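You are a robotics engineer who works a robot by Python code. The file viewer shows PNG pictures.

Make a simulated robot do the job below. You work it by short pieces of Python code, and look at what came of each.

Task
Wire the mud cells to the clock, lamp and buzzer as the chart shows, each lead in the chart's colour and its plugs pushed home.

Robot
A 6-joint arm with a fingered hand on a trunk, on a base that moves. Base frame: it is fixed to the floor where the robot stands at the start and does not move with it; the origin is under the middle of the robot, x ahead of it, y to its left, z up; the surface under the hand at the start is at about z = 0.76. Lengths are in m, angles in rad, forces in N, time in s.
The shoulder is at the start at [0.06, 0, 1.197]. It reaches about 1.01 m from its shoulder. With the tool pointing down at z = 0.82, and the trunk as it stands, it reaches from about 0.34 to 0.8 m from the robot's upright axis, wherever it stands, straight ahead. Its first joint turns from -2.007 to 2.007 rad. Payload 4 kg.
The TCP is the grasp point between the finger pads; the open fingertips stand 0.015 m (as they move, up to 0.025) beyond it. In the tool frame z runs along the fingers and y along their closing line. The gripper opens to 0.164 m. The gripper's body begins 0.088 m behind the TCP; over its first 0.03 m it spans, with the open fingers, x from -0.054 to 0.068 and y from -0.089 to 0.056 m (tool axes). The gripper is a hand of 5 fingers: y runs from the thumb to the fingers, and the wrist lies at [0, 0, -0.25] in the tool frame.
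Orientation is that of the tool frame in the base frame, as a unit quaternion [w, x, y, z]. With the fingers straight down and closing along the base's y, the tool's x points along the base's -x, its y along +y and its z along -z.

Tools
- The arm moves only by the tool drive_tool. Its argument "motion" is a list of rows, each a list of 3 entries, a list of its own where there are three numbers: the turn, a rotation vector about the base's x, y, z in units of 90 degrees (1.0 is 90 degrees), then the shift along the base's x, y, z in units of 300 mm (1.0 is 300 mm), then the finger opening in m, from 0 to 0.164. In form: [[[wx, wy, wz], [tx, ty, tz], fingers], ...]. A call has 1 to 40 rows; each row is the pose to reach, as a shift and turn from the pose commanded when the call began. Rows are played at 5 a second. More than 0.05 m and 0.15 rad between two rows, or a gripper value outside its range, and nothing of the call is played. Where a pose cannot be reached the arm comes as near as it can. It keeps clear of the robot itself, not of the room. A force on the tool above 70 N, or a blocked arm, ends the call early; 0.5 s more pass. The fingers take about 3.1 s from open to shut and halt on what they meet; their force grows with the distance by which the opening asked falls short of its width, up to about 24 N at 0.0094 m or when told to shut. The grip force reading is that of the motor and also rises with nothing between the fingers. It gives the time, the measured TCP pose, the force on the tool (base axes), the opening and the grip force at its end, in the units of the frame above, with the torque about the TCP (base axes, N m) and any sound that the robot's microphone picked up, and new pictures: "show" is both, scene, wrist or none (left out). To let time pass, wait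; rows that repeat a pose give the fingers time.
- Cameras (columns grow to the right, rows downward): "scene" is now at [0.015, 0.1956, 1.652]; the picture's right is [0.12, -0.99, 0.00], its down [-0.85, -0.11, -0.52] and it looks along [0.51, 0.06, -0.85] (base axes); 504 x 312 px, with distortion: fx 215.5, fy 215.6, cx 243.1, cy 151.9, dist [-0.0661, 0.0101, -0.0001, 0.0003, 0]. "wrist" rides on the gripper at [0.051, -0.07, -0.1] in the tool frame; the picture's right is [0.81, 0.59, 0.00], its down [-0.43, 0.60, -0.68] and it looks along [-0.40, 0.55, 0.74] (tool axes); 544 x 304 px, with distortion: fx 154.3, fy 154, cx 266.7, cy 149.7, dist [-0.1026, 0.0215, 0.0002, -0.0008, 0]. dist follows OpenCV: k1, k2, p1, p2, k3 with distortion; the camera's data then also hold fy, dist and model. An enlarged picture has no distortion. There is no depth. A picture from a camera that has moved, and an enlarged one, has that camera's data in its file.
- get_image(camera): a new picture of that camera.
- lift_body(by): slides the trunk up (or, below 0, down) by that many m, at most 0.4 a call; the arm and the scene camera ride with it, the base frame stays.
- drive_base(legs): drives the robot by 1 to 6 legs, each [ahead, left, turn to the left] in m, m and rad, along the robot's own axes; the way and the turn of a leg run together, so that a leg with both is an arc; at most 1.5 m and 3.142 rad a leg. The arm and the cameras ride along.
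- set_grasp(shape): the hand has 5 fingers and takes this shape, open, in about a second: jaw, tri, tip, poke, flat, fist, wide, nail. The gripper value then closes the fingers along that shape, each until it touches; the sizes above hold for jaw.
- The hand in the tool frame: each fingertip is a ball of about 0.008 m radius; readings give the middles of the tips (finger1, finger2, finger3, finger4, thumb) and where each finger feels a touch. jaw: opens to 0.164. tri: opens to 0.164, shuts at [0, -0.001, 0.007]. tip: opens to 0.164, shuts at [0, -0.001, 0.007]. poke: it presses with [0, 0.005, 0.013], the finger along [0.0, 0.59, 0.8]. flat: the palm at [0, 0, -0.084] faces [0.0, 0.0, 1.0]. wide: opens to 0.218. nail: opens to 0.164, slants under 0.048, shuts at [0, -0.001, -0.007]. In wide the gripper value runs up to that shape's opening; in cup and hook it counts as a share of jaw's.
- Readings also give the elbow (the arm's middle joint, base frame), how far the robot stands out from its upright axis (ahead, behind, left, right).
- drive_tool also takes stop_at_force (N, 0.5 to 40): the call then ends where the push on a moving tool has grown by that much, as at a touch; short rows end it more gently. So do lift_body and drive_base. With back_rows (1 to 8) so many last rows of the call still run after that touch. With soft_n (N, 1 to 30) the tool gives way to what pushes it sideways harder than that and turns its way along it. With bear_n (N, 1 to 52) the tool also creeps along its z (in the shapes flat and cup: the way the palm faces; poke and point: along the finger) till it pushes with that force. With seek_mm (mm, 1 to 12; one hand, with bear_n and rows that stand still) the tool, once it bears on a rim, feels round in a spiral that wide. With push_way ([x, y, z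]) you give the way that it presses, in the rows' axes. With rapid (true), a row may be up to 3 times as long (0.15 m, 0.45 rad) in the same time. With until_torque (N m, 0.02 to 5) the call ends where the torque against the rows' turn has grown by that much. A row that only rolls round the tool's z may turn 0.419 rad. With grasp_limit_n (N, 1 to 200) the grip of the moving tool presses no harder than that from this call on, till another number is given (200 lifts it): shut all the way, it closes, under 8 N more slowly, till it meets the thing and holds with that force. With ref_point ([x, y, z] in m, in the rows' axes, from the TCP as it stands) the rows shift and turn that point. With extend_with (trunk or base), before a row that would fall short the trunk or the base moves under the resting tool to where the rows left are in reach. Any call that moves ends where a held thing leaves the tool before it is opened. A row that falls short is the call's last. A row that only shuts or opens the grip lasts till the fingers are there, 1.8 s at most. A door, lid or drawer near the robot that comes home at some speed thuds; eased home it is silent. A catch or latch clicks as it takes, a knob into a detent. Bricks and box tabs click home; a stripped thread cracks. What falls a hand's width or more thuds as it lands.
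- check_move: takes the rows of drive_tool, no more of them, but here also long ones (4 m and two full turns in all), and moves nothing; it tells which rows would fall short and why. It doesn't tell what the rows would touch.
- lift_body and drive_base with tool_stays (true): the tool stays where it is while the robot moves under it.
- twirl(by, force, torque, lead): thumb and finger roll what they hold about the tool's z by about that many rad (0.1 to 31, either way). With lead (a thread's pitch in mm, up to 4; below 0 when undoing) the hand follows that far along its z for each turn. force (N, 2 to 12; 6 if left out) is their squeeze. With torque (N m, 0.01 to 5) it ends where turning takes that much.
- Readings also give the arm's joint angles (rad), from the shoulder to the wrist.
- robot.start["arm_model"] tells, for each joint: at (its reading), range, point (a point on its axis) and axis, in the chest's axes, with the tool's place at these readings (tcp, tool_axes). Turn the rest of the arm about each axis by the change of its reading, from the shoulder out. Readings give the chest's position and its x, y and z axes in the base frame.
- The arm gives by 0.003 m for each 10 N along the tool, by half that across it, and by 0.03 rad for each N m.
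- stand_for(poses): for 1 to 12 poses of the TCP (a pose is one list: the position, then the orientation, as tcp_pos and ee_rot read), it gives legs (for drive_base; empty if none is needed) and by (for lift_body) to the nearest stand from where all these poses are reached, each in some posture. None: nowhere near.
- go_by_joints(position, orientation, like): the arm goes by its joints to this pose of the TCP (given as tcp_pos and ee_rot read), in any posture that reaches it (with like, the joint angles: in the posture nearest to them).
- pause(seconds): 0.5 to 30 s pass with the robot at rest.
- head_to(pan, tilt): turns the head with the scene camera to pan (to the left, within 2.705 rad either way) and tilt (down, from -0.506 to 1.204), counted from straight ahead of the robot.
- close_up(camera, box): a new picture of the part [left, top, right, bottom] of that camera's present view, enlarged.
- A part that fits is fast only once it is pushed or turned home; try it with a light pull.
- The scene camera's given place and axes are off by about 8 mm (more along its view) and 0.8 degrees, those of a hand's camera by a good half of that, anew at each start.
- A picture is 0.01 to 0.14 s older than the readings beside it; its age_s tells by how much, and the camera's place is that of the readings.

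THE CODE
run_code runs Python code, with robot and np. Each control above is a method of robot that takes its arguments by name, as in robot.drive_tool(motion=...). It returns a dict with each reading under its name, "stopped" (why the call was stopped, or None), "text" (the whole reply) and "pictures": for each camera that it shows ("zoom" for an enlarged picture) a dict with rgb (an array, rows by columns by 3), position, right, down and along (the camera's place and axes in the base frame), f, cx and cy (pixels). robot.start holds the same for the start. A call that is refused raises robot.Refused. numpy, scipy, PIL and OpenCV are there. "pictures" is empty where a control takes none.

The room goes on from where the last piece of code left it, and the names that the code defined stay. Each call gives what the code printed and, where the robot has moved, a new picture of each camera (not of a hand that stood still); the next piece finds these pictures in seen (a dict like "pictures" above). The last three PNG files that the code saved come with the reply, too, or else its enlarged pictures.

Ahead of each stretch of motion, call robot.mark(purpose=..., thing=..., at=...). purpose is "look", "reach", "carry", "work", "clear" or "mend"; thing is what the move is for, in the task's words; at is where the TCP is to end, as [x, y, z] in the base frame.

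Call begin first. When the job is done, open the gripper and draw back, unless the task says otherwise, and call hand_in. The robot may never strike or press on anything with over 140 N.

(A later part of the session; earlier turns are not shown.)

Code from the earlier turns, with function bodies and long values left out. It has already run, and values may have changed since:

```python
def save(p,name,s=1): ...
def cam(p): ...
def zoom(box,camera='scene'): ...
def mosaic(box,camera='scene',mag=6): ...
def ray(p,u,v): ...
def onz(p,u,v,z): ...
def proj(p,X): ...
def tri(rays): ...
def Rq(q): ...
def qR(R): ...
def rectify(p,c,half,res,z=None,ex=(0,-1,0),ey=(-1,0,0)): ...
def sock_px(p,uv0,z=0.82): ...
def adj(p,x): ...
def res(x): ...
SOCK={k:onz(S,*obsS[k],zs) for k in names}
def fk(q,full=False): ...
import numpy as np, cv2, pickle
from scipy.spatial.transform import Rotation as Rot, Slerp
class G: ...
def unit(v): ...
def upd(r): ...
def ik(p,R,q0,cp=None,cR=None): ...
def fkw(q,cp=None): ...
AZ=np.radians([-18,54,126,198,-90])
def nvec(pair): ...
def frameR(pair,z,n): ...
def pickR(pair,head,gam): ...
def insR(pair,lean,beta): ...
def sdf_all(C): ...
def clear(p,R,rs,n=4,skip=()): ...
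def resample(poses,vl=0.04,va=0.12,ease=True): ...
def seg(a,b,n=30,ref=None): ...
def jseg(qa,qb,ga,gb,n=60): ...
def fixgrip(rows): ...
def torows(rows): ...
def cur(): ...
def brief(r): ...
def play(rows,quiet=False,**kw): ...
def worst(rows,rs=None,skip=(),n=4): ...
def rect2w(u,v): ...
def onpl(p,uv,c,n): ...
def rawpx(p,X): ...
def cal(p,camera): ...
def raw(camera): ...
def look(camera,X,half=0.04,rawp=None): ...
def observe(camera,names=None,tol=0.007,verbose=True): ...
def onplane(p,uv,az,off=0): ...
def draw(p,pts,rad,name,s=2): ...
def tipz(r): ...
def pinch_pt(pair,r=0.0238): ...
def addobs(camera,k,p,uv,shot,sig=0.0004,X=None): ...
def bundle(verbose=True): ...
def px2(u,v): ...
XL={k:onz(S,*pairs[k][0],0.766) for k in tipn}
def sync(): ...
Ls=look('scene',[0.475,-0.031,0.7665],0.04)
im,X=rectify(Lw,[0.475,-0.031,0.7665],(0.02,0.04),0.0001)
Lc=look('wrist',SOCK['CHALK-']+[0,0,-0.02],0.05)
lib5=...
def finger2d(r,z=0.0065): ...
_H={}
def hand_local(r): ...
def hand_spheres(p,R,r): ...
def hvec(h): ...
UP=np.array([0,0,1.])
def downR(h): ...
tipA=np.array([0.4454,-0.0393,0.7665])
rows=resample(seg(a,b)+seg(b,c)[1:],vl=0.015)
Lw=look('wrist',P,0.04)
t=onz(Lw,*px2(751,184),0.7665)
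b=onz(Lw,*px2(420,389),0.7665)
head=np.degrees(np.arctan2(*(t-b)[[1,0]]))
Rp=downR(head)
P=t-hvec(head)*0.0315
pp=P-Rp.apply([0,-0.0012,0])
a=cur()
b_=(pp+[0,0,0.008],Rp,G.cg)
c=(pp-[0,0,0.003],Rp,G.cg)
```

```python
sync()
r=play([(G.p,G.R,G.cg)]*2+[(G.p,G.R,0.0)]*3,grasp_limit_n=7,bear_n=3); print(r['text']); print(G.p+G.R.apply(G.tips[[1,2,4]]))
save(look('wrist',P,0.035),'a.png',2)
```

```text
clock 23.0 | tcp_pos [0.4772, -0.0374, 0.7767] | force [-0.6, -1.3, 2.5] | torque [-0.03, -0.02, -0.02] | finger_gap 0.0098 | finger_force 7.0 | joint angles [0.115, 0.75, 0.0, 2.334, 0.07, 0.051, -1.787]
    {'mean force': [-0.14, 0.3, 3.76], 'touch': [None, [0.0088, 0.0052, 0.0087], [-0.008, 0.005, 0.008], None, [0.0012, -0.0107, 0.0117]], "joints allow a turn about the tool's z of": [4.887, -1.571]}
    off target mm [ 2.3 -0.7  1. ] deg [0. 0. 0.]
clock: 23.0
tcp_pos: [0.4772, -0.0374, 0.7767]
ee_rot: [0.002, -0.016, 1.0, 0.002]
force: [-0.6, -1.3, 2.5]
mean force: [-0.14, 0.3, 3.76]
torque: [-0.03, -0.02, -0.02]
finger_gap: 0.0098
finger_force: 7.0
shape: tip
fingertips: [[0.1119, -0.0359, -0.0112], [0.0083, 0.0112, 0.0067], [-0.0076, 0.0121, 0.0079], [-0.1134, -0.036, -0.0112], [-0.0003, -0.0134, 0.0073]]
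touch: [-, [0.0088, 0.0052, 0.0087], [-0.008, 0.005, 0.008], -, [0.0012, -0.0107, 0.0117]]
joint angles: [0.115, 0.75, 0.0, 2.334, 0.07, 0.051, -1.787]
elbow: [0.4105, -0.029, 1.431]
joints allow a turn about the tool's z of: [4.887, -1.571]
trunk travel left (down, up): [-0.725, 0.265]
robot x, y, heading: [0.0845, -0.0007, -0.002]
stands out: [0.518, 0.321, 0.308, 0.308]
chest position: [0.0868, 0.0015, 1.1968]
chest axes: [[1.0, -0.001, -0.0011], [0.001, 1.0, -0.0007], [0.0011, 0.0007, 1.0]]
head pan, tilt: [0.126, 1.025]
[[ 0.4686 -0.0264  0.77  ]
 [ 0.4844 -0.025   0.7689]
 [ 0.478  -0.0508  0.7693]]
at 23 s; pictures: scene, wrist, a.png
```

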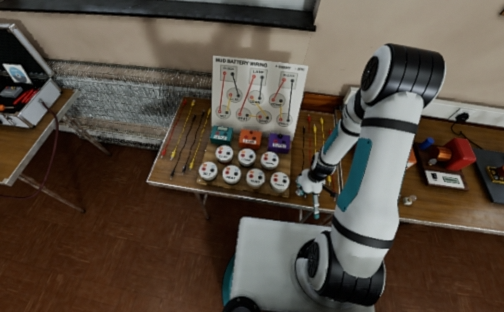

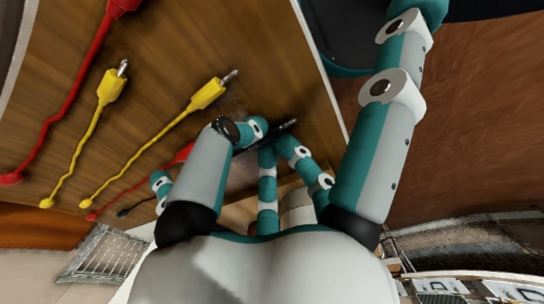

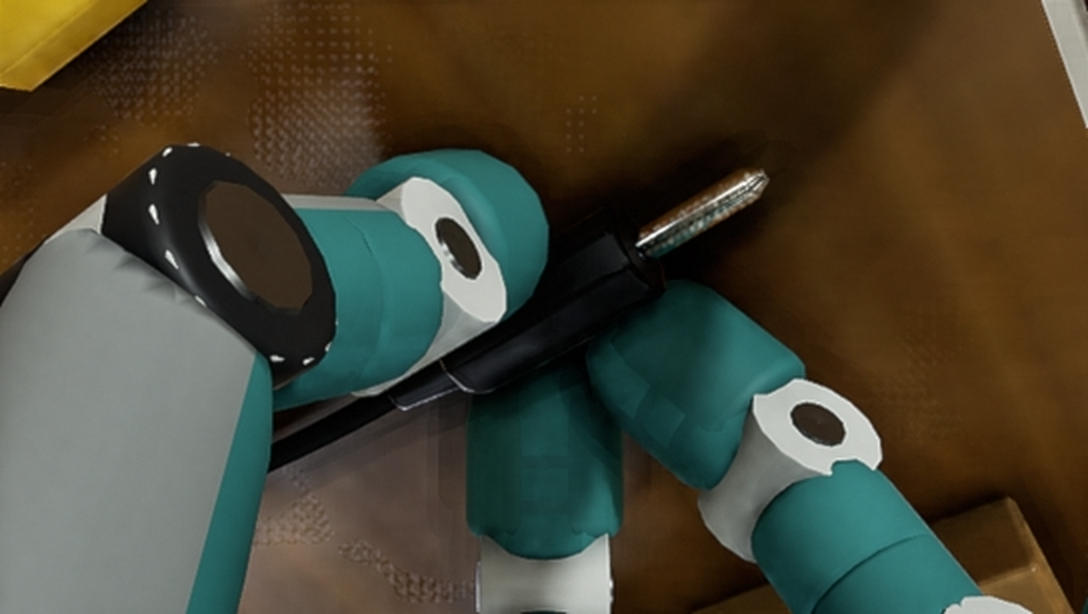

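```python
sync(); G.cg=0.0
robot.mark(purpose='carry',thing='black lead, first plug',at=[float(v) for v in SOCK['LOAM-']+[0,0,0.02]])
r=play([(G.p+[0,0,h],G.R,0.0) for h in (0.004,0.012,0.02,0.032,0.045,0.055,0.06)]); print(G.tips)
Lw=look('wrist',G.p+G.R.apply([0.008,0,0.009]),0.03); save(Lw,'a.png',2); Ls=look('scene',G.p,0.12); save(Ls,'b.png',2)
```

```text
clock 24.8 | tcp_pos [0.4755, -0.0368, 0.8354] | force [0.1, 0.5, -1.1] | torque [-0.03, 0.0, 0.01] | finger_gap 0.0113 | finger_force 6.9 | joint angles [0.113, 0.555, 0.0, 2.405, 0.019, 0.175, -1.735]
    {'touch': [None, [0.0075, 0.0048, 0.0071], [-0.0072, 0.0046, 0.0072], None, [-0.0001, -0.007, 0.0073]], "joints allow a turn about the tool's z of": [4.712, -1.222]}
    off target mm [-1.7  0.6 -1.3] deg [-0.11 -0.12 -0.12]
[[ 0.0901 -0.0302  0.005 ]
 [ 0.0083  0.0112  0.0066]
 [-0.0069  0.0104  0.0063]
 [-0.0897 -0.0294  0.0053]
 [-0.0004 -0.013   0.0063]]
at 25 s; pictures: scene, wrist, a.png, b.png
```

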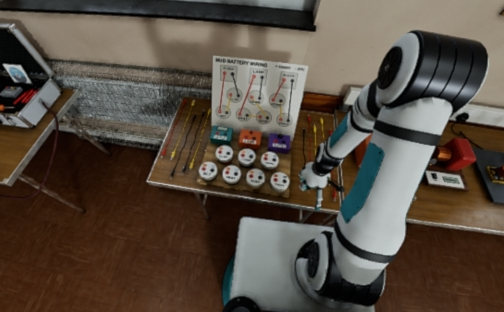

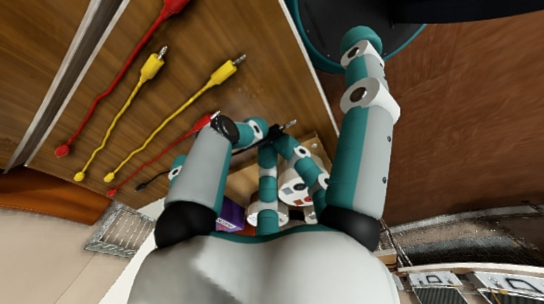

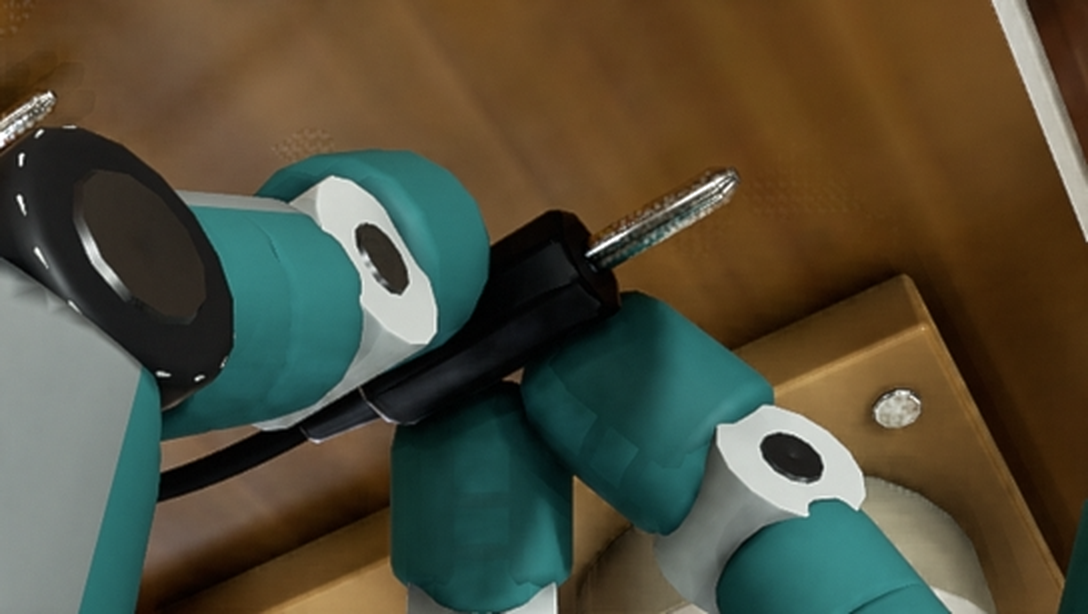

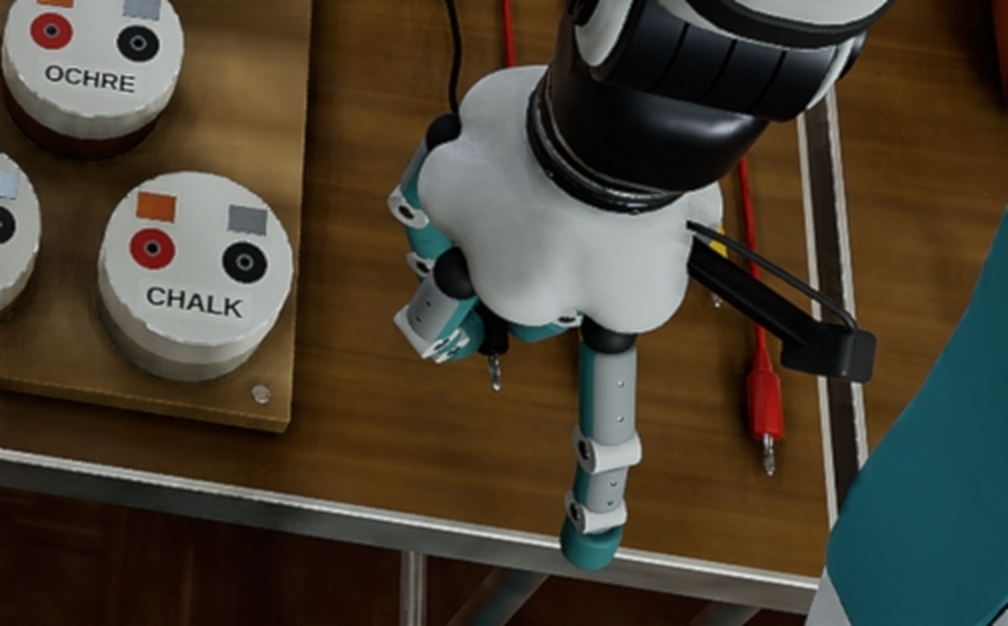

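```python
r=upd(robot.pause(seconds=0.5)); print(r['text'])
Lw=look('wrist',G.p+G.R.apply([0.008,0,0.009]),0.03); Ls=look('scene',G.p+G.R.apply([0.02,0,0.009]),0.03); save(Ls,'b.png',2)
def totool(X): return G.R.inv().apply(np.asarray(X)-G.p)
def onty(p,uv,y):
    o,d=ray(p,*uv); o=totool(o); d=G.R.inv().apply(d); return o+d*(y-o[1])/d[1]
for uv in ((738,176),(597,256),(312,433)): print(onty(Lw,px2(*uv),-0.0012))
```

```text
clock: 25.4
tcp_pos: [0.4758, -0.0369, 0.835]
ee_rot: [0.003, -0.016, 1.0, 0.0]
force: [-0.6, 0.5, -0.6]
mean force: [-0.08, 0.1, 0.0]
torque: [-0.01, 0.0, 0.03]
finger_gap: 0.0113
finger_force: 6.7
shape: tip
fingertips: [[0.0901, -0.0302, 0.005], [0.0083, 0.0112, 0.0066], [-0.0069, 0.0104, 0.0063], [-0.0897, -0.0294, 0.0053], [-0.0004, -0.013, 0.0063]]
touch: [-, [0.0073, 0.0048, 0.0068], [-0.0069, 0.0054, 0.0067], -, [0.0002, -0.0076, 0.0075]]
joint angles: [0.113, 0.555, 0.0, 2.405, 0.019, 0.175, -1.737]
elbow: [0.366, -0.026, 1.4748]
trunk travel left (down, up): [-0.725, 0.265]
robot x, y, heading: [0.0846, -0.0007, -0.002]
stands out: [0.492, 0.321, 0.308, 0.308]
chest position: [0.0869, 0.0015, 1.1968]
chest axes: [[1.0, -0.001, -0.0012], [0.001, 1.0, -0.0007], [0.0012, 0.0007, 1.0]]
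head pan, tilt: [0.126, 1.025]
[ 0.0316 -0.0012  0.0104]
[ 0.0158 -0.0012  0.0107]
[-0.0213 -0.0012  0.0088]
at 25 s; pictures: scene, wrist, b.png
```

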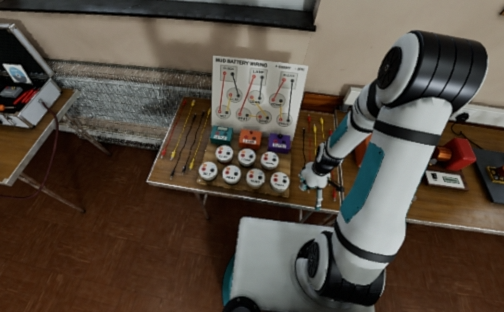

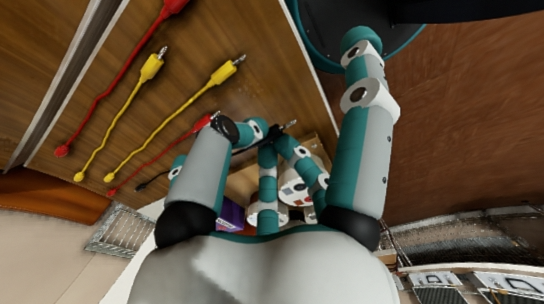

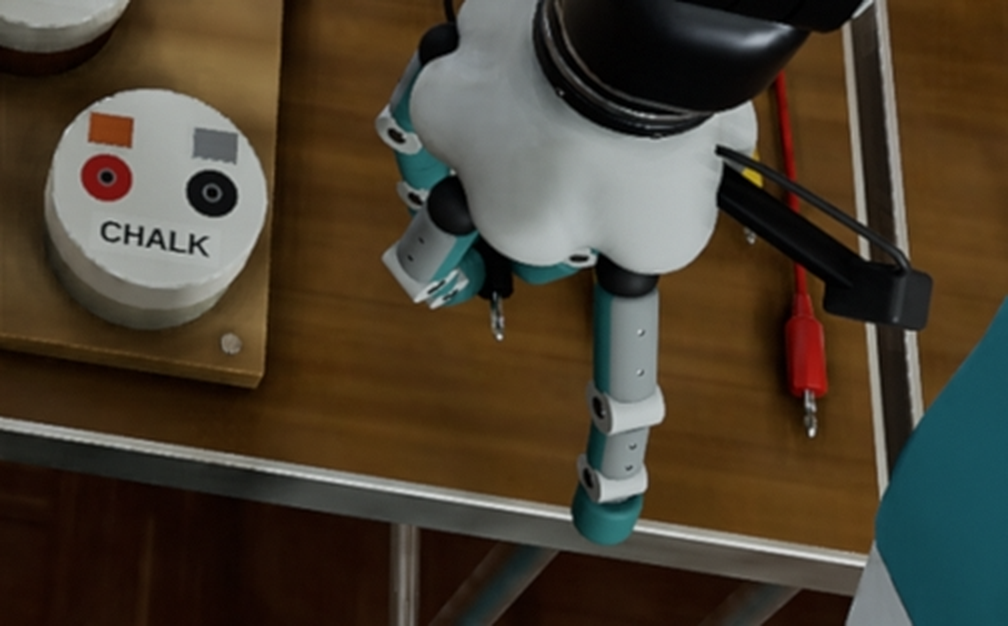

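```python
S1=cal(mosaic([195,122,300,195]),'scene'); zs=SOCK['LOAM+'][2]
im,X=rectify(S1,[0.595,0.23,zs],(0.225,0.16),0.0004); im=im.copy()
ey=unit(SOCK['SILT+']-SOCK['CHALK-']); ex=np.array([ey[1],-ey[0],0])
def r2p(P): return (int(round(562+(0.23-P[1])/0.0004)),int(round(400+(0.595-P[0])/0.0004)))
for n in ('SILT','PEAT','SAND','CHALK','CLAY','LOAM','OCHRE'):
    c=(SOCK[n+'+']+SOCK[n+'-'])/2-ex*0.005; cv2.circle(im,r2p(c),100,(255,0,255),1)
for n in ('CLOCK','LAMP','BUZZER'):
    c=(SOCK[n+'+']+SOCK[n+'-'])/2+ex*0.002
    cv2.polylines(im,[np.array([r2p(c+ex*a*0.041+ey*b*0.05) for a,b in((1,1),(1,-1),(-1,-1),(-1,1))])],True,(0,255,0),1)
save(im,'a.png'); print(ex,{k:v.round(4).tolist() for k,v in SOCK.items()})
```

```text
[ 0.9993 -0.0379  0.    ] {'CHALK+': [0.4903, 0.0979, 0.8217], 'CHALK-': [0.4888, 0.0604, 0.8217], 'OCHRE+': [0.5872, 0.1457, 0.8217], 'OCHRE-': [0.5857, 0.1081, 0.8217], 'BUZZER+': [0.687, 0.1064, 0.8217], 'BUZZER-': [0.6855, 0.0687, 0.8217], 'SAND+': [0.494, 0.2006, 0.8217], 'SAND-': [0.4926, 0.1631, 0.8217], 'LOAM+': [0.5911, 0.2486, 0.8217], 'LOAM-': [0.5898, 0.2111, 0.8217], 'LAMP+': [0.6924, 0.2451, 0.8217], 'LAMP-': [0.6909, 0.2075, 0.8217], 'CLAY+': [0.5952, 0.3516, 0.8217], 'CLAY-': [0.5937, 0.3141, 0.8217], 'CLOCK+': [0.6977, 0.3837, 0.8217], 'CLOCK-': [0.6962, 0.3461, 0.8217], 'PEAT+': [0.498, 0.3035, 0.8217], 'PEAT-': [0.4966, 0.2659, 0.8217], 'SILT+': [0.502, 0.4065, 0.8217], 'SILT-': [0.5005, 0.3689, 0.8217]}
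at 25 s; pictures: a.png
```

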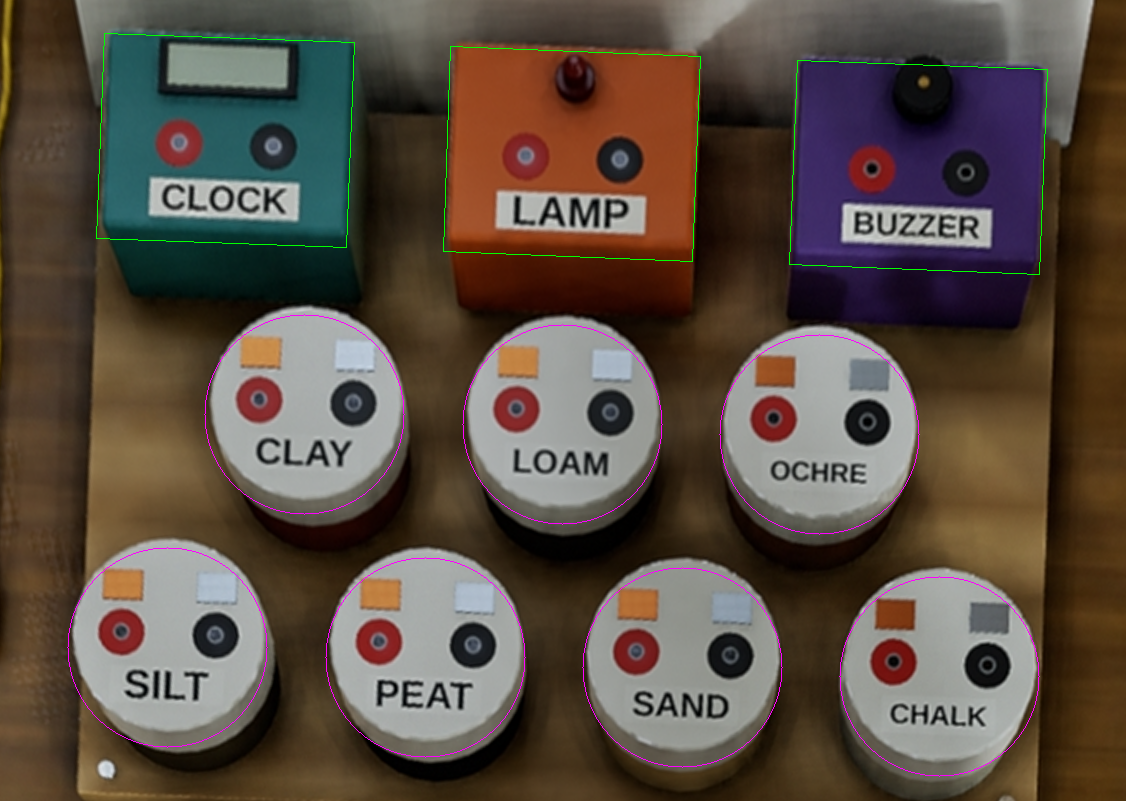

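```python
lib6=r'''
def axes():
    ey=unit(SOCK['SILT+']-SOCK['CHALK-']); return np.array([ey[1],-ey[0],0]),ey
def mid(n): return (SOCK[n+'+']+SOCK[n+'-'])/2
def sdf_all(C):
    D={}; D['table']=C[:,2]-G.zt; ex,ey=axes()
    def ext(dxy,dz): return np.where((dxy>0)|(dz>0),np.hypot(np.maximum(dxy,0),np.maximum(dz,0)),np.maximum(dxy,dz))
    def box(c,hx,hy,top):
        d=C-c; return ext(ext(np.abs(d@ex)-hx,np.abs(d@ey)-hy),C[:,2]-top)
    for n in ('SILT','PEAT','SAND','CHALK','CLAY','LOAM','OCHRE'):
        c=mid(n); D[n]=ext(np.linalg.norm((C-c)[:,:2],axis=1)-0.0395,C[:,2]-c[2])
    for n in ('CLOCK','LAMP','BUZZER'):
        c=mid(n); D[n]=box(c+ex*0.003,0.040,0.0495,c[2])
        if n!='CLOCK': D[n+'top']=ext(np.linalg.norm((C-c-ex*0.030)[:,:2],axis=1)-(0.012 if n=='BUZZER' else 0.008),C[:,2]-c[2]-(0.009 if n=='BUZZER' else 0.016))
    D['board']=box(mid('LOAM')+ex*0.003,0.150,0.205,G.zt+0.013)
    c=mid('LAMP')+ex*0.085; nn=-ex*np.cos(np.radians(30))+np.array([0,0,.5])
    D['chart']=ext(np.abs((C-c)@ey)-0.21,(C-c)@nn)
    D['supply']=box(np.array([0.75,-0.41,0]),0.13,0.125,G.zt+0.12)
    for k in G.done: D['plug '+k]=ext(np.linalg.norm((C-SOCK[k])[:,:2],axis=1)-0.007,C[:,2]-SOCK[k][2]-0.040)
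    for k,P in getattr(G,'cables',{}).items(): D['cable '+k]=np.linalg.norm(C[:,None]-P[None],axis=2).min(1)-0.002
    return D
SPARE={'out':[(0.1165,-0.01)],'in':[(0.095,0.005)],'both':[(0.1165,-0.01),(0.095,0.005)]}
G.spare='both'; _H={}
def hand_local(r):
    key=(round(float(r),3),G.spare)
    if key in _H: return _H[key]
    C=[];Rr=[];L=[]
    for i,a in enumerate(AZ):
        sp=i in (0,3)
        for J in ([finger2d(*s) for s in SPARE[G.spare]] if sp else [finger2d(max(key[0]-0.001,0.013))]):
            for j,(n,rad) in enumerate(((6,0.010),(4,0.009),(3,0.0085))):
                for s in np.linspace(0,1,n+1)[1:]:
                    c=J[j]+(J[j+1]-J[j])*s; C.append([c[0]*np.cos(a),c[0]*np.sin(a),c[1]]); Rr.append(rad)
                    L.append('spare%d'%i if sp else 'tip%d'%i if j==2 else 'fin%d'%i)
    for z,rr,sr in ((-0.10,0.040,0.018),(-0.122,0.040,0.018),(-0.16,0.022,0.02),(-0.2,0.025,0.025),(-0.25,0.03,0.03)):
        for a in np.linspace(0,2*np.pi,15,endpoint=False): C.append([rr*np.cos(a),rr*np.sin(a),z]); Rr.append(sr); L.append('palm' if z>-.13 else 'wrist')
    C+= [[0.056,-0.077,-0.111],[0.042,-0.058,-0.125]]; Rr+=[0.021,0.012]; L+=['cam','cam']
    _H[key]=(np.array(C),np.array(Rr),L); return _H[key]
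PC=np.array([0,-0.0012,0.0066])
def leanR(h,s,lean):
    """pin (at s*x of the tool) toward heading h, that side lower by lean degrees"""
    return Rot.from_rotvec(np.cross(UP,hvec(h))*np.radians(lean))*downR(h if s>0 else h+180)
def pivot_poses(Wp,h,s,tip,lean=25,over=2,shrink=0.0008,n=30):
    """Wp: middle of the pin's round end where it meets the wall"""
    v=tip-PC; rho=np.hypot(v[0],v[2])-0.002; a0=np.degrees(np.arctan2(v[2],abs(v[0])))+lean; out=[]
    for u in np.linspace(0,1,n):
        ph=np.radians(a0+(90+over-a0)*u); R=leanR(h,s,lean*max(0,1-1.25*u))
        c=Wp+(rho-shrink*min(1,3*u))*(-np.cos(ph)*hvec(h)+np.sin(ph)*UP)
        out.append((c-R.apply(PC),R,0.0))
    return out
def station(name):
    ex,ey=axes(); z=SOCK['LOAM+'][2]-0.0075
    if name=='Rside': P=mid('BUZZER')-ex*0.028-ey*0.0515; h=81; s=1
    if name=='Lside': P=mid('CLOCK')-ex*0.028+ey*0.0515; h=-85.5; s=-1
    if name=='Rfront': P=mid('BUZZER')-ex*0.039-ey*0.0405; h=-2; s=-1
    if name=='Lfront': P=mid('CLOCK')-ex*0.039+ey*0.0405; h=-2; s=1
    return np.r_[P[:2],z],h,s
def smooth(wps,n=25,ref=None):
    """a flowing path through poses: corners are rounded"""
    d=[wps[0]]
    for a,b in zip(wps[:-1],wps[1:]): d+=seg(a,b,n,ref)[1:]
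    P=np.array([x[0] for x in d]); V=np.array([x[1].as_quat() for x in d]); g=np.array([x[2] for x in d])
    for i in range(1,len(V)):
        if V[i]@V[i-1]<0: V[i]*=-1
    k=int(n*0.35); out=[]
    for i in range(len(d)):
        m=min(k,i,len(d)-1-i); out.append((P[i-m:i+m+1].mean(0),Rot.from_quat(V[i-m:i+m+1].mean(0)),float(g[i])))
    return out
def joints(rows):
    q=G.q.copy(); Q=[];E=0
    for p,R,g in rows: q,e=ik(p,R,q); Q.append(q); E=max(E,e)
    Q=np.array(Q); return dict(err=round(E,4),step=np.abs(np.diff(np.r_[[G.q],Q],axis=0)).max(0).round(2).tolist(),j6=(Q[:,4].min().round(2),Q[:,4].max().round(2)),j7=(Q[:,5].min().round(2),Q[:,5].max().round(2)),end=Q[-1].round(2).tolist())
'''
open('lib6.py','w').write(lib6); exec(lib6)
tip=np.array([0.0316,-0.0012,0.0104])
for nm in ('Rside','Lside','Rfront','Lfront'):
    Wp,h,s=station(nm)
    for lean in (20,25,30): print(nm,lean,worst(pivot_poses(Wp,h,s,tip*[s,1,1],lean),rs=0.014,n=3))
Wp,h,s=station('Rside'); arc=pivot_poses(Wp,h,s,tip,25); sync()
pre=(arc[0][0]-hvec(h)*0.007,arc[0][1],0.0)
via=(pre[0]-hvec(h)*0.035+[-0.025,0,0.04],leanR(h+15,s,15),0.0)
rows=resample(smooth([cur(),(G.p+[0.05,-0.01,0.04],downR(160),0.0),via,pre])); print(len(rows),worst(rows,rs=0.014),joints(rows)); print(robot.check_move(motion=torows(rows))['text'])
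```

```text
Rside 20 [(0.6, 'OCHRE', 'spare0', 0), (0.8, 'BUZZER', 'spare0', 1), (16.3, 'board', 'spare0', 0)]
Rside 25 [(-0.2, 'BUZZER', 'spare0', 0), (0.5, 'OCHRE', 'spare0', 0), (11.2, 'board', 'spare0', 0)]
Rside 30 [(-0.7, 'BUZZER', 'spare0', 0), (0.3, 'OCHRE', 'spare0', 0), (6.3, 'board', 'spare0', 0)]
Lside 20 [(0.4, 'CLAY', 'spare3', 0), (1.0, 'CLOCK', 'spare3', 1), (16.3, 'board', 'spare3', 0)]
Lside 25 [(-0.1, 'CLOCK', 'spare3', 0), (0.3, 'CLAY', 'spare3', 0), (11.2, 'board', 'spare3', 0)]
Lside 30 [(-0.5, 'CLOCK', 'spare3', 0), (0.1, 'CLAY', 'spare3', 0), (6.3, 'board', 'spare3', 0)]
Rfront 20 [(7.7, 'BUZZER', 'fin2', 0), (16.4, 'board', 'spare3', 0), (19.0, 'chart', 'spare3', 0)]
Rfront 25 [(6.9, 'BUZZER', 'spare3', 0), (11.3, 'board', 'spare3', 0), (16.3, 'chart', 'spare3', 0)]
Rfront 30 [(6.2, 'BUZZER', 'spare3', 0), (6.4, 'board', 'spare3', 0), (14.3, 'chart', 'spare3', 0)]
Lfront 20 [(7.6, 'CLOCK', 'fin1', 0), (16.4, 'board', 'spare0', 0), (19.0, 'chart', 'spare0', 0)]
Lfront 25 [(7.1, 'CLOCK', 'fin1', 0), (11.4, 'board', 'spare0', 0), (16.4, 'chart', 'spare0', 0)]
Lfront 30 [(6.6, 'CLOCK', 'spare0', 0), (6.6, 'board', 'spare0', 0), (14.4, 'chart', 'spare0', 0)]
17 [(-6.7, 'OCHRE', 'spare0', 15), (0.6, 'BUZZER', 'spare0', 16), (11.2, 'board', 'spare0', 16), (24.2, 'table', 'spare0', 16)] {'err': 0.0, 'step': [0.05, 0.08, 0.09, 0.07, 0.08, 0.21], 'j6': (np.float64(0.2), np.float64(0.79)), 'j7': (np.float64(-1.67), np.float64(0.84)), 'end': [-0.21, 0.88, 1.73, -0.59, 0.79, 0.84]}
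every row is in reach
fingertips at the last pose, as now bent (base frame): [[0.636, 0.091, 0.793], [0.665, 0.011, 0.827], [0.662, -0.003, 0.833], [0.611, -0.069, 0.868], [0.64, 0.008, 0.83]]
at 25 s; pictures: scene, wrist
```

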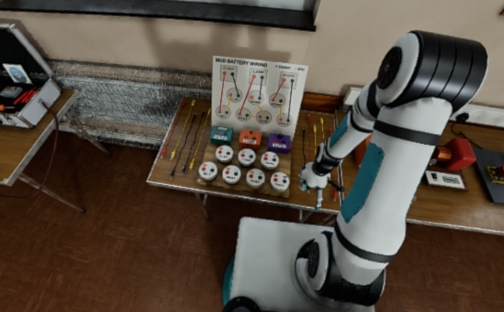

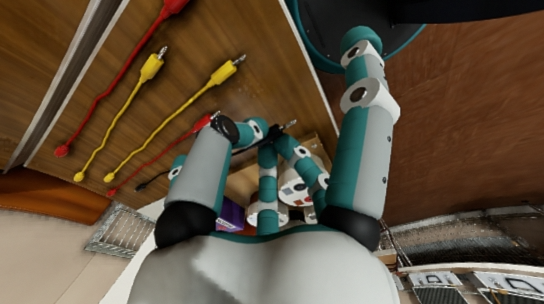

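```python
G.spare='in'
for hh in (84,88,92,96): print(hh,worst(pivot_poses(Wp,hh,s,tip,25),rs=0.014,n=3))
h=90; arc=pivot_poses(Wp,h,s,tip,25); sync()
pre=(arc[0][0]-hvec(h)*0.008,arc[0][1],0.0)
via=(pre[0]-hvec(h)*0.025+[-0.004,0,0.045],leanR(h+3,s,22),0.0)
rows=resample(smooth([cur(),(G.p+[0.05,-0.015,0.04],downR(155),0.0),via,pre])); print(len(rows),worst(rows,rs=0.014),joints(rows))
assert worst(rows,rs=0.014)[0][0]>4
robot.mark(purpose='work',thing='black lead, first plug: swing it upright against the buzzer box',at=[float(v) for v in arc[-1][0]])
r=play(rows,stop_at_force=None) if False else play(rows); print(G.tips)
observe('wrist')
Lw=look('wrist',G.p+G.R.apply([0.02,0,0.009]),0.035); save(Lw,'a.png',2); Ls=look('scene',Wp+[0,-0.03,0],0.12); save(Ls,'b.png',2)
```

```text
84 [(3.0, 'BUZZER', 'spare0', 0), (3.5, 'OCHRE', 'spare0', 13), (11.2, 'board', 'spare0', 0)]
88 [(-1.1, 'OCHRE', 'spare0', 13), (7.1, 'BUZZER', 'fin1', 0), (11.2, 'board', 'spare0', 0)]
92 [(-5.0, 'OCHRE', 'spare0', 13), (6.5, 'BUZZER', 'fin1', 0), (11.2, 'board', 'spare0', 0)]
96 [(-8.1, 'OCHRE', 'spare0', 12), (5.9, 'BUZZER', 'tip1', 0), (11.2, 'board', 'spare0', 0)]
17 [(9.0, 'OCHRE', 'spare0', 16), (9.1, 'BUZZER', 'spare0', 16), (11.2, 'board', 'spare0', 16), (24.2, 'table', 'spare0', 16)] {'err': 0.0, 'step': [0.04, 0.08, 0.07, 0.1, 0.06, 0.23], 'j6': (np.float64(0.19), np.float64(0.73)), 'j7': (np.float64(-1.68), np.float64(0.77)), 'end': [-0.22, 0.86, 1.77, -0.67, 0.73, 0.77]}
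clock 29.2 | tcp_pos [0.6586, 0.006, 0.8338] | force [0.4, -0.1, -0.4] | torque [0.02, 0.02, 0.0] | finger_gap 0.0113 | finger_force 7.2 | joint angles [-0.216, 0.859, 0.0, 1.778, -0.677, 0.717, 0.78]
    {'touch': [None, [0.0074, 0.0036, 0.0073], [-0.0079, 0.0039, 0.0076], None, [0.0003, -0.0071, 0.0063]], "joints allow a turn about the tool's z of": [2.094, -3.665]}
    off target mm [ 1.1 -0.6 -2.1] deg [ 0.09 -0.06  0.1 ]
[[ 0.0887 -0.0288  0.0053]
 [ 0.0077  0.0102  0.0057]
 [-0.0078  0.0094  0.0059]
 [-0.0897 -0.0294  0.0053]
 [-0.0004 -0.013   0.0063]]
wrist {'BUZZER+': [-1.0, 0.3]}
at 29 s; pictures: scene, wrist, a.png, b.png
```

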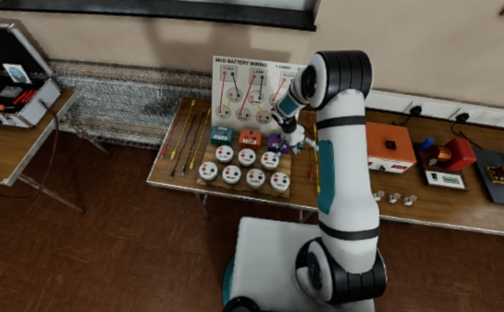

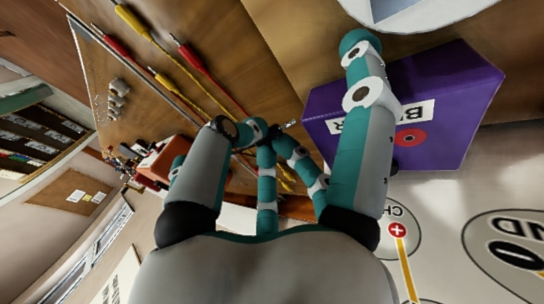

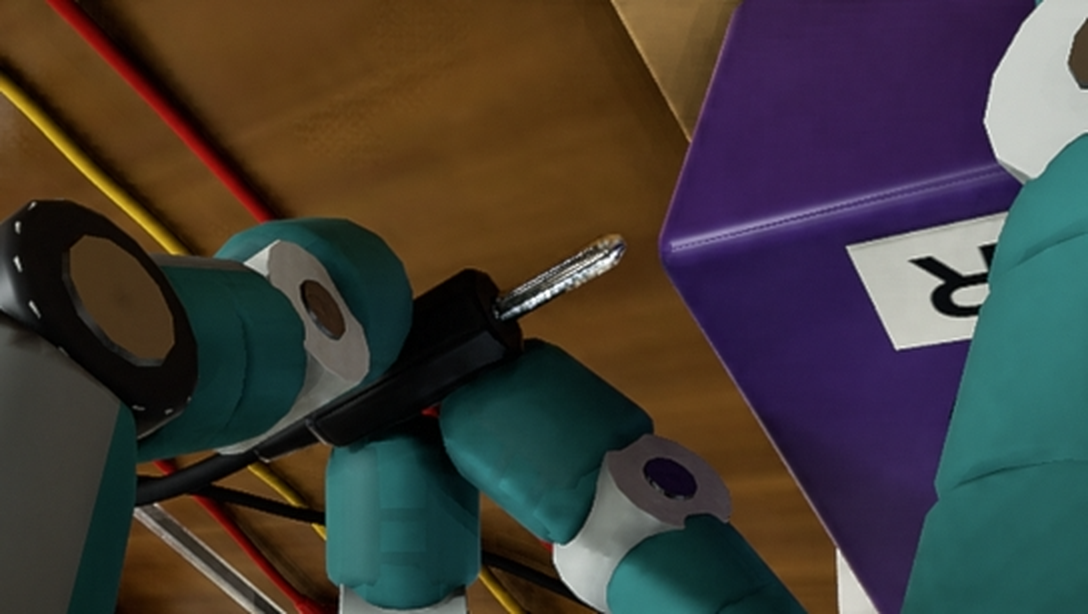

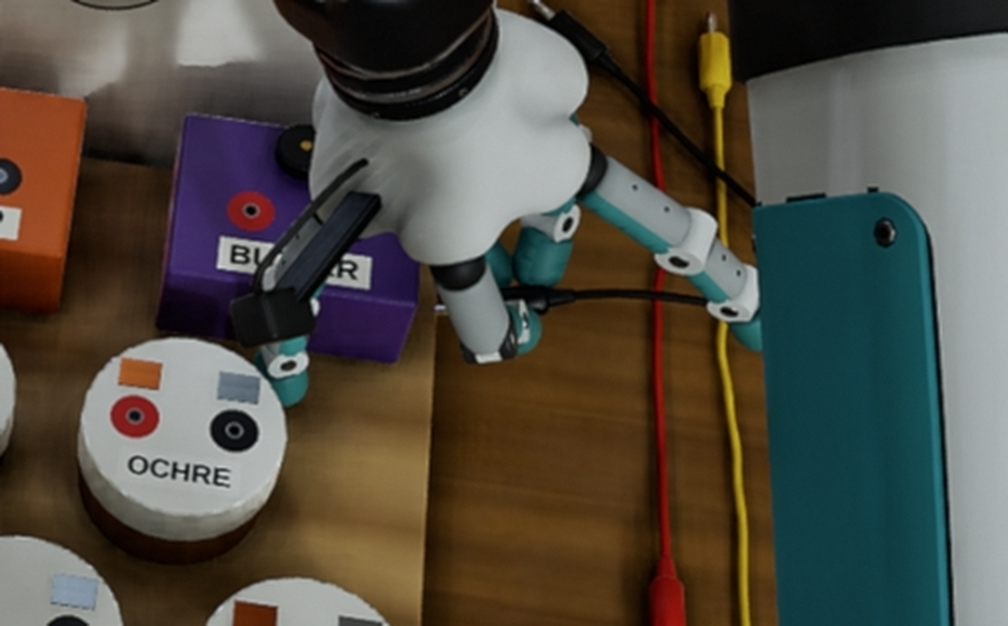

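```python
def pivot_poses(Wp,h,s,tip,lean=25,over=2,shrink=0.0008,n=30,fast=1.8,dh=0):
    v=tip-PC; rho=np.hypot(v[0],v[2])-0.002; a0=np.degrees(np.arctan2(v[2],abs(v[0])))+lean; out=[]
    for u in np.linspace(0,1,n):
        ph=np.radians(a0+(90+over-a0)*u); hh=h+dh*min(1,2.5*u); R=leanR(hh,s,lean*max(0,1-fast*u))
        c=Wp+(rho-shrink*min(1,3*u))*(-np.cos(ph)*hvec(hh)+np.sin(ph)*UP)
        out.append((c-R.apply(PC),R,0.0))
    return out
for uv in ((624,240),(506,306),(258,452)): print(onty(Lw,px2(*uv),-0.0016))
print('corner',onz(Lw,*px2(668,252),SOCK['LOAM+'][2]-0.001))
tip=onty(Lw,px2(624,240),-0.0016); print('tip world',G.p+G.R.apply(tip),'W',Wp)
for fast in (1.25,1.8,2.2):
    for dh in (0,-4,-8): print(fast,dh,worst(pivot_poses(Wp,90,s,tip,25,fast=fast,dh=dh),rs=0.014,n=2))
```

```text
[ 0.0336 -0.0016  0.0109]
[ 0.0174 -0.0016  0.0114]
[-0.0224 -0.0016  0.0111]
corner [0.6518 0.0431 0.8207]
tip world [0.657  0.0319 0.8098] W [0.6563 0.0372 0.8142]
1.25 0 [(-2.4, 'OCHRE', 'spare0', 12), (8.6, 'BUZZER', 'fin1', 0)]
1.25 -4 [(1.6, 'OCHRE', 'spare0', 12), (8.4, 'BUZZER', 'spare0', 12)]
1.25 -8 [(3.3, 'BUZZER', 'spare0', 12), (4.3, 'OCHRE', 'spare0', 5)]
1.8 0 [(-1.5, 'OCHRE', 'spare0', 9), (8.6, 'BUZZER', 'fin1', 0)]
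1.8 -4 [(1.4, 'OCHRE', 'spare0', 9), (8.6, 'BUZZER', 'fin1', 0)]
1.8 -8 [(3.8, 'OCHRE', 'spare0', 5), (5.3, 'BUZZER', 'spare0', 10)]
2.2 0 [(-1.0, 'OCHRE', 'spare0', 8), (8.6, 'BUZZER', 'fin1', 0)]
2.2 -4 [(1.4, 'OCHRE', 'spare0', 7), (8.6, 'BUZZER', 'fin1', 0)]
2.2 -8 [(3.5, 'OCHRE', 'spare0', 5), (6.7, 'BUZZER', 'spare0', 8)]
at 29 s; pictures: none, as the robot has not moved
```

```python
sync(); p0=G.p.copy()
r=play([(p0+[0,0.003,0.0035],G.R,0.0),(p0+[0,0.0065,0.004],G.R,0.0),(p0+[0,0.0095,0.004],G.R,0.0)],stop_at_force=1.5)
Lw=look('wrist',G.p+G.R.apply([0.02,0,0.009]),0.03); save(Lw,'a.png',2); print(G.p+G.R.apply(tip),G.tips)
```

```text
clock 30.7 | stopped stopped in row 3: the force on the tool changed by as much as was asked; the commanded pose now lies on the row's line, as far along as the tool got | tcp_pos [0.6569, 0.0151, 0.8395] | force [0.0, -0.4, 0.7] | torque [-0.01, -0.02, -0.01] | finger_gap 0.009 | finger_force 7.1 | joint angles [-0.23, 0.85, 0.0, 1.777, -0.663, 0.73, 0.777]
    {"joints allow a turn about the tool's z of": [2.094, -3.665], 'stopped in row 3': "the force on the tool changed by as much as was asked; the commanded pose now lies on the row's line, as far along as the tool got"}
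    off target mm [-1.7 -0.4  1.7] deg [ 0.   -0.16  0.03]
[0.6553 0.041  0.8155] [[ 0.0887 -0.0288  0.0053]
 [ 0.0073  0.0052  0.004 ]
 [-0.007   0.0058  0.004 ]
 [-0.0897 -0.0294  0.0053]
 [-0.0004 -0.0058  0.0043]]
at 31 s; pictures: scene, wrist, a.png
```

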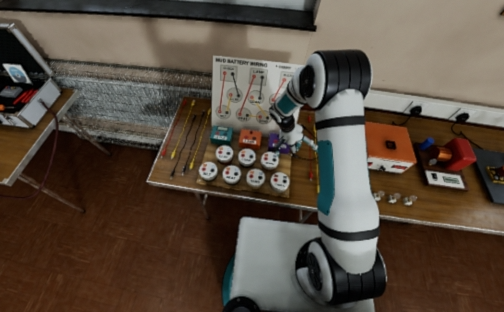

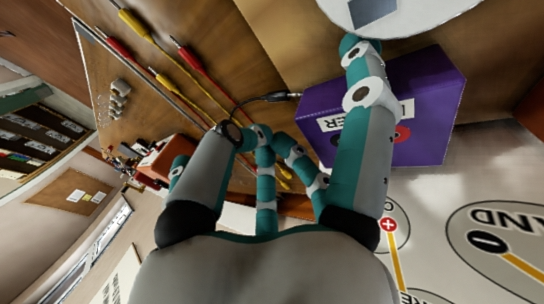

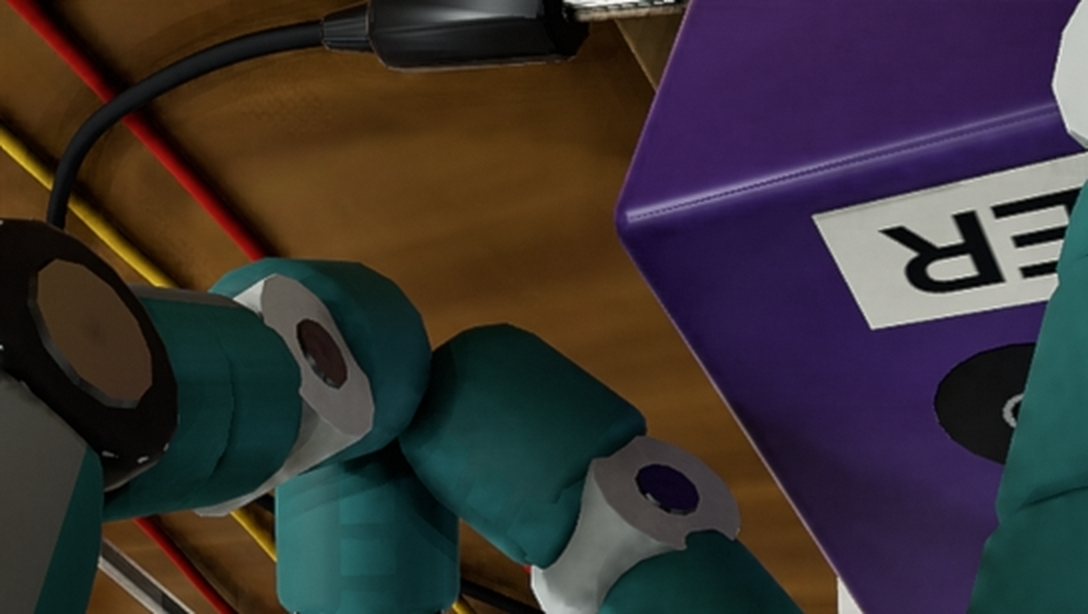

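```python
Lw=look('wrist',[0.655,0.0,0.767],0.05); save(Lw,'a.png',2)
im,X=rectify(Lw,[0.655,0.0,0.7667],(0.05,0.035),0.0001); save(im,'b.png')
Ls=look('scene',[0.68,-0.02,0.77],0.14); save(Ls,'c.png',2)
```

```text
at 31 s; pictures: a.png, b.png, c.png
```

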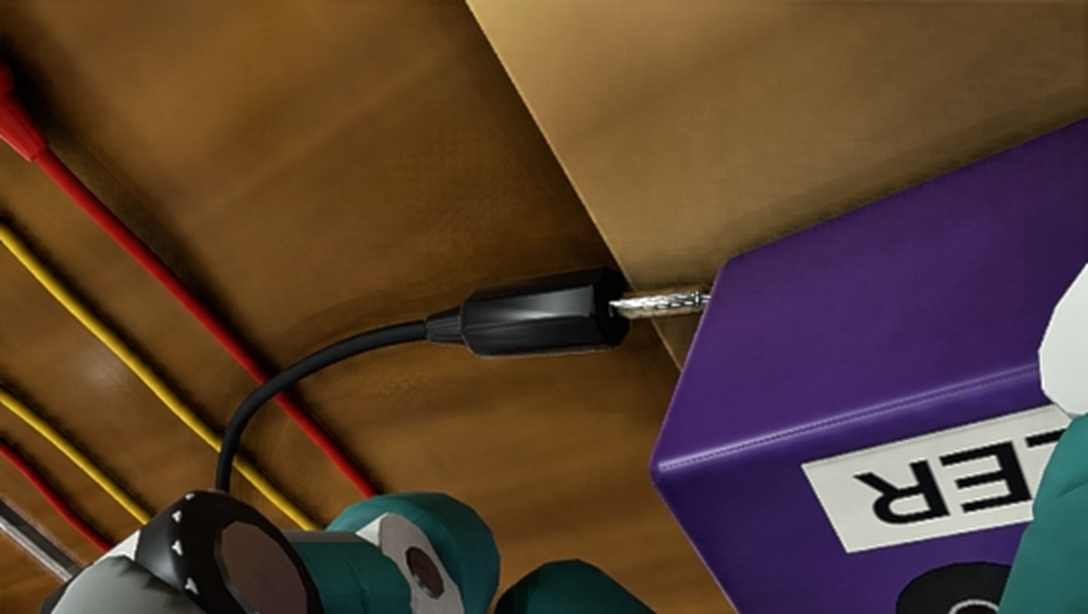

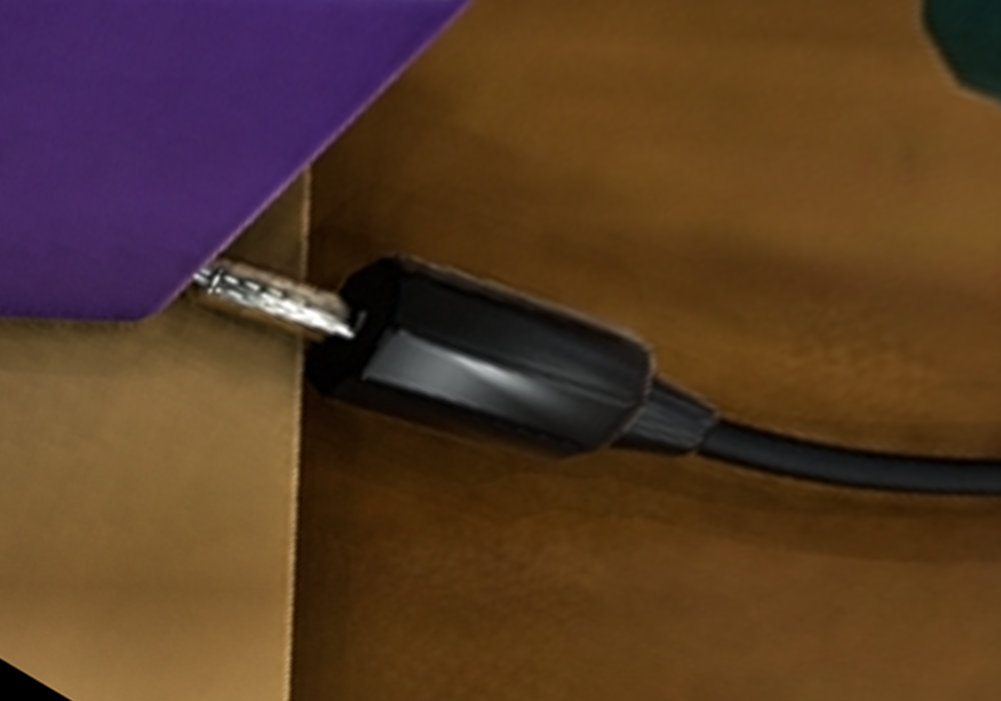

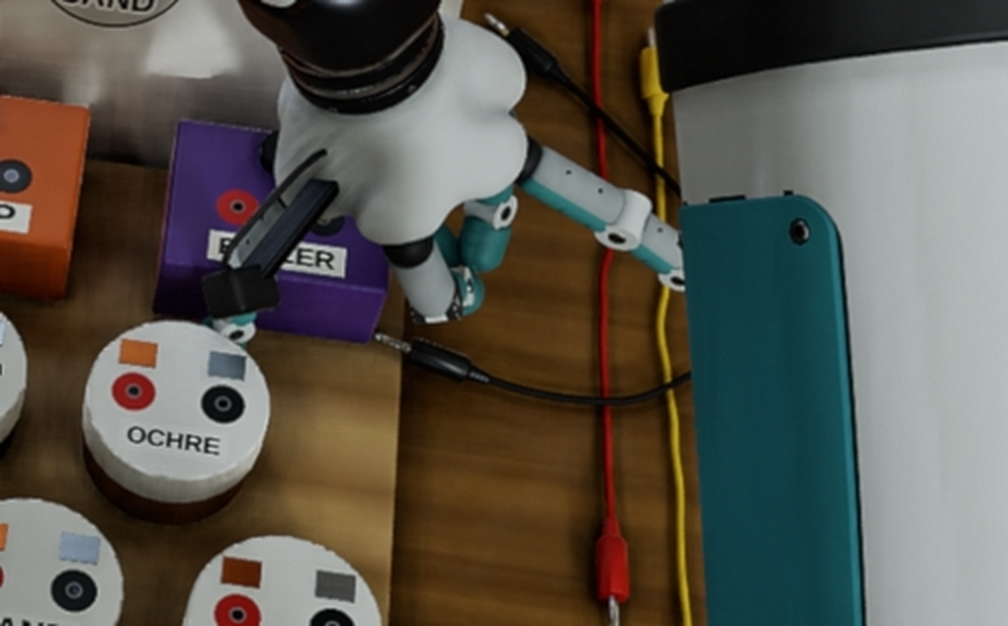

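```python
Ls=look('scene',[0.645,0.01,0.77],0.02); save(Ls,'a.png',2)
Lw2=look('wrist',[0.648,0.012,0.77],0.025); save(Lw2,'b.png',2)
Lb=look('scene',[0.81,-0.04,0.77],0.03); save(Lb,'c.png',2)
```

```text
at 31 s; pictures: a.png, b.png, c.png
```

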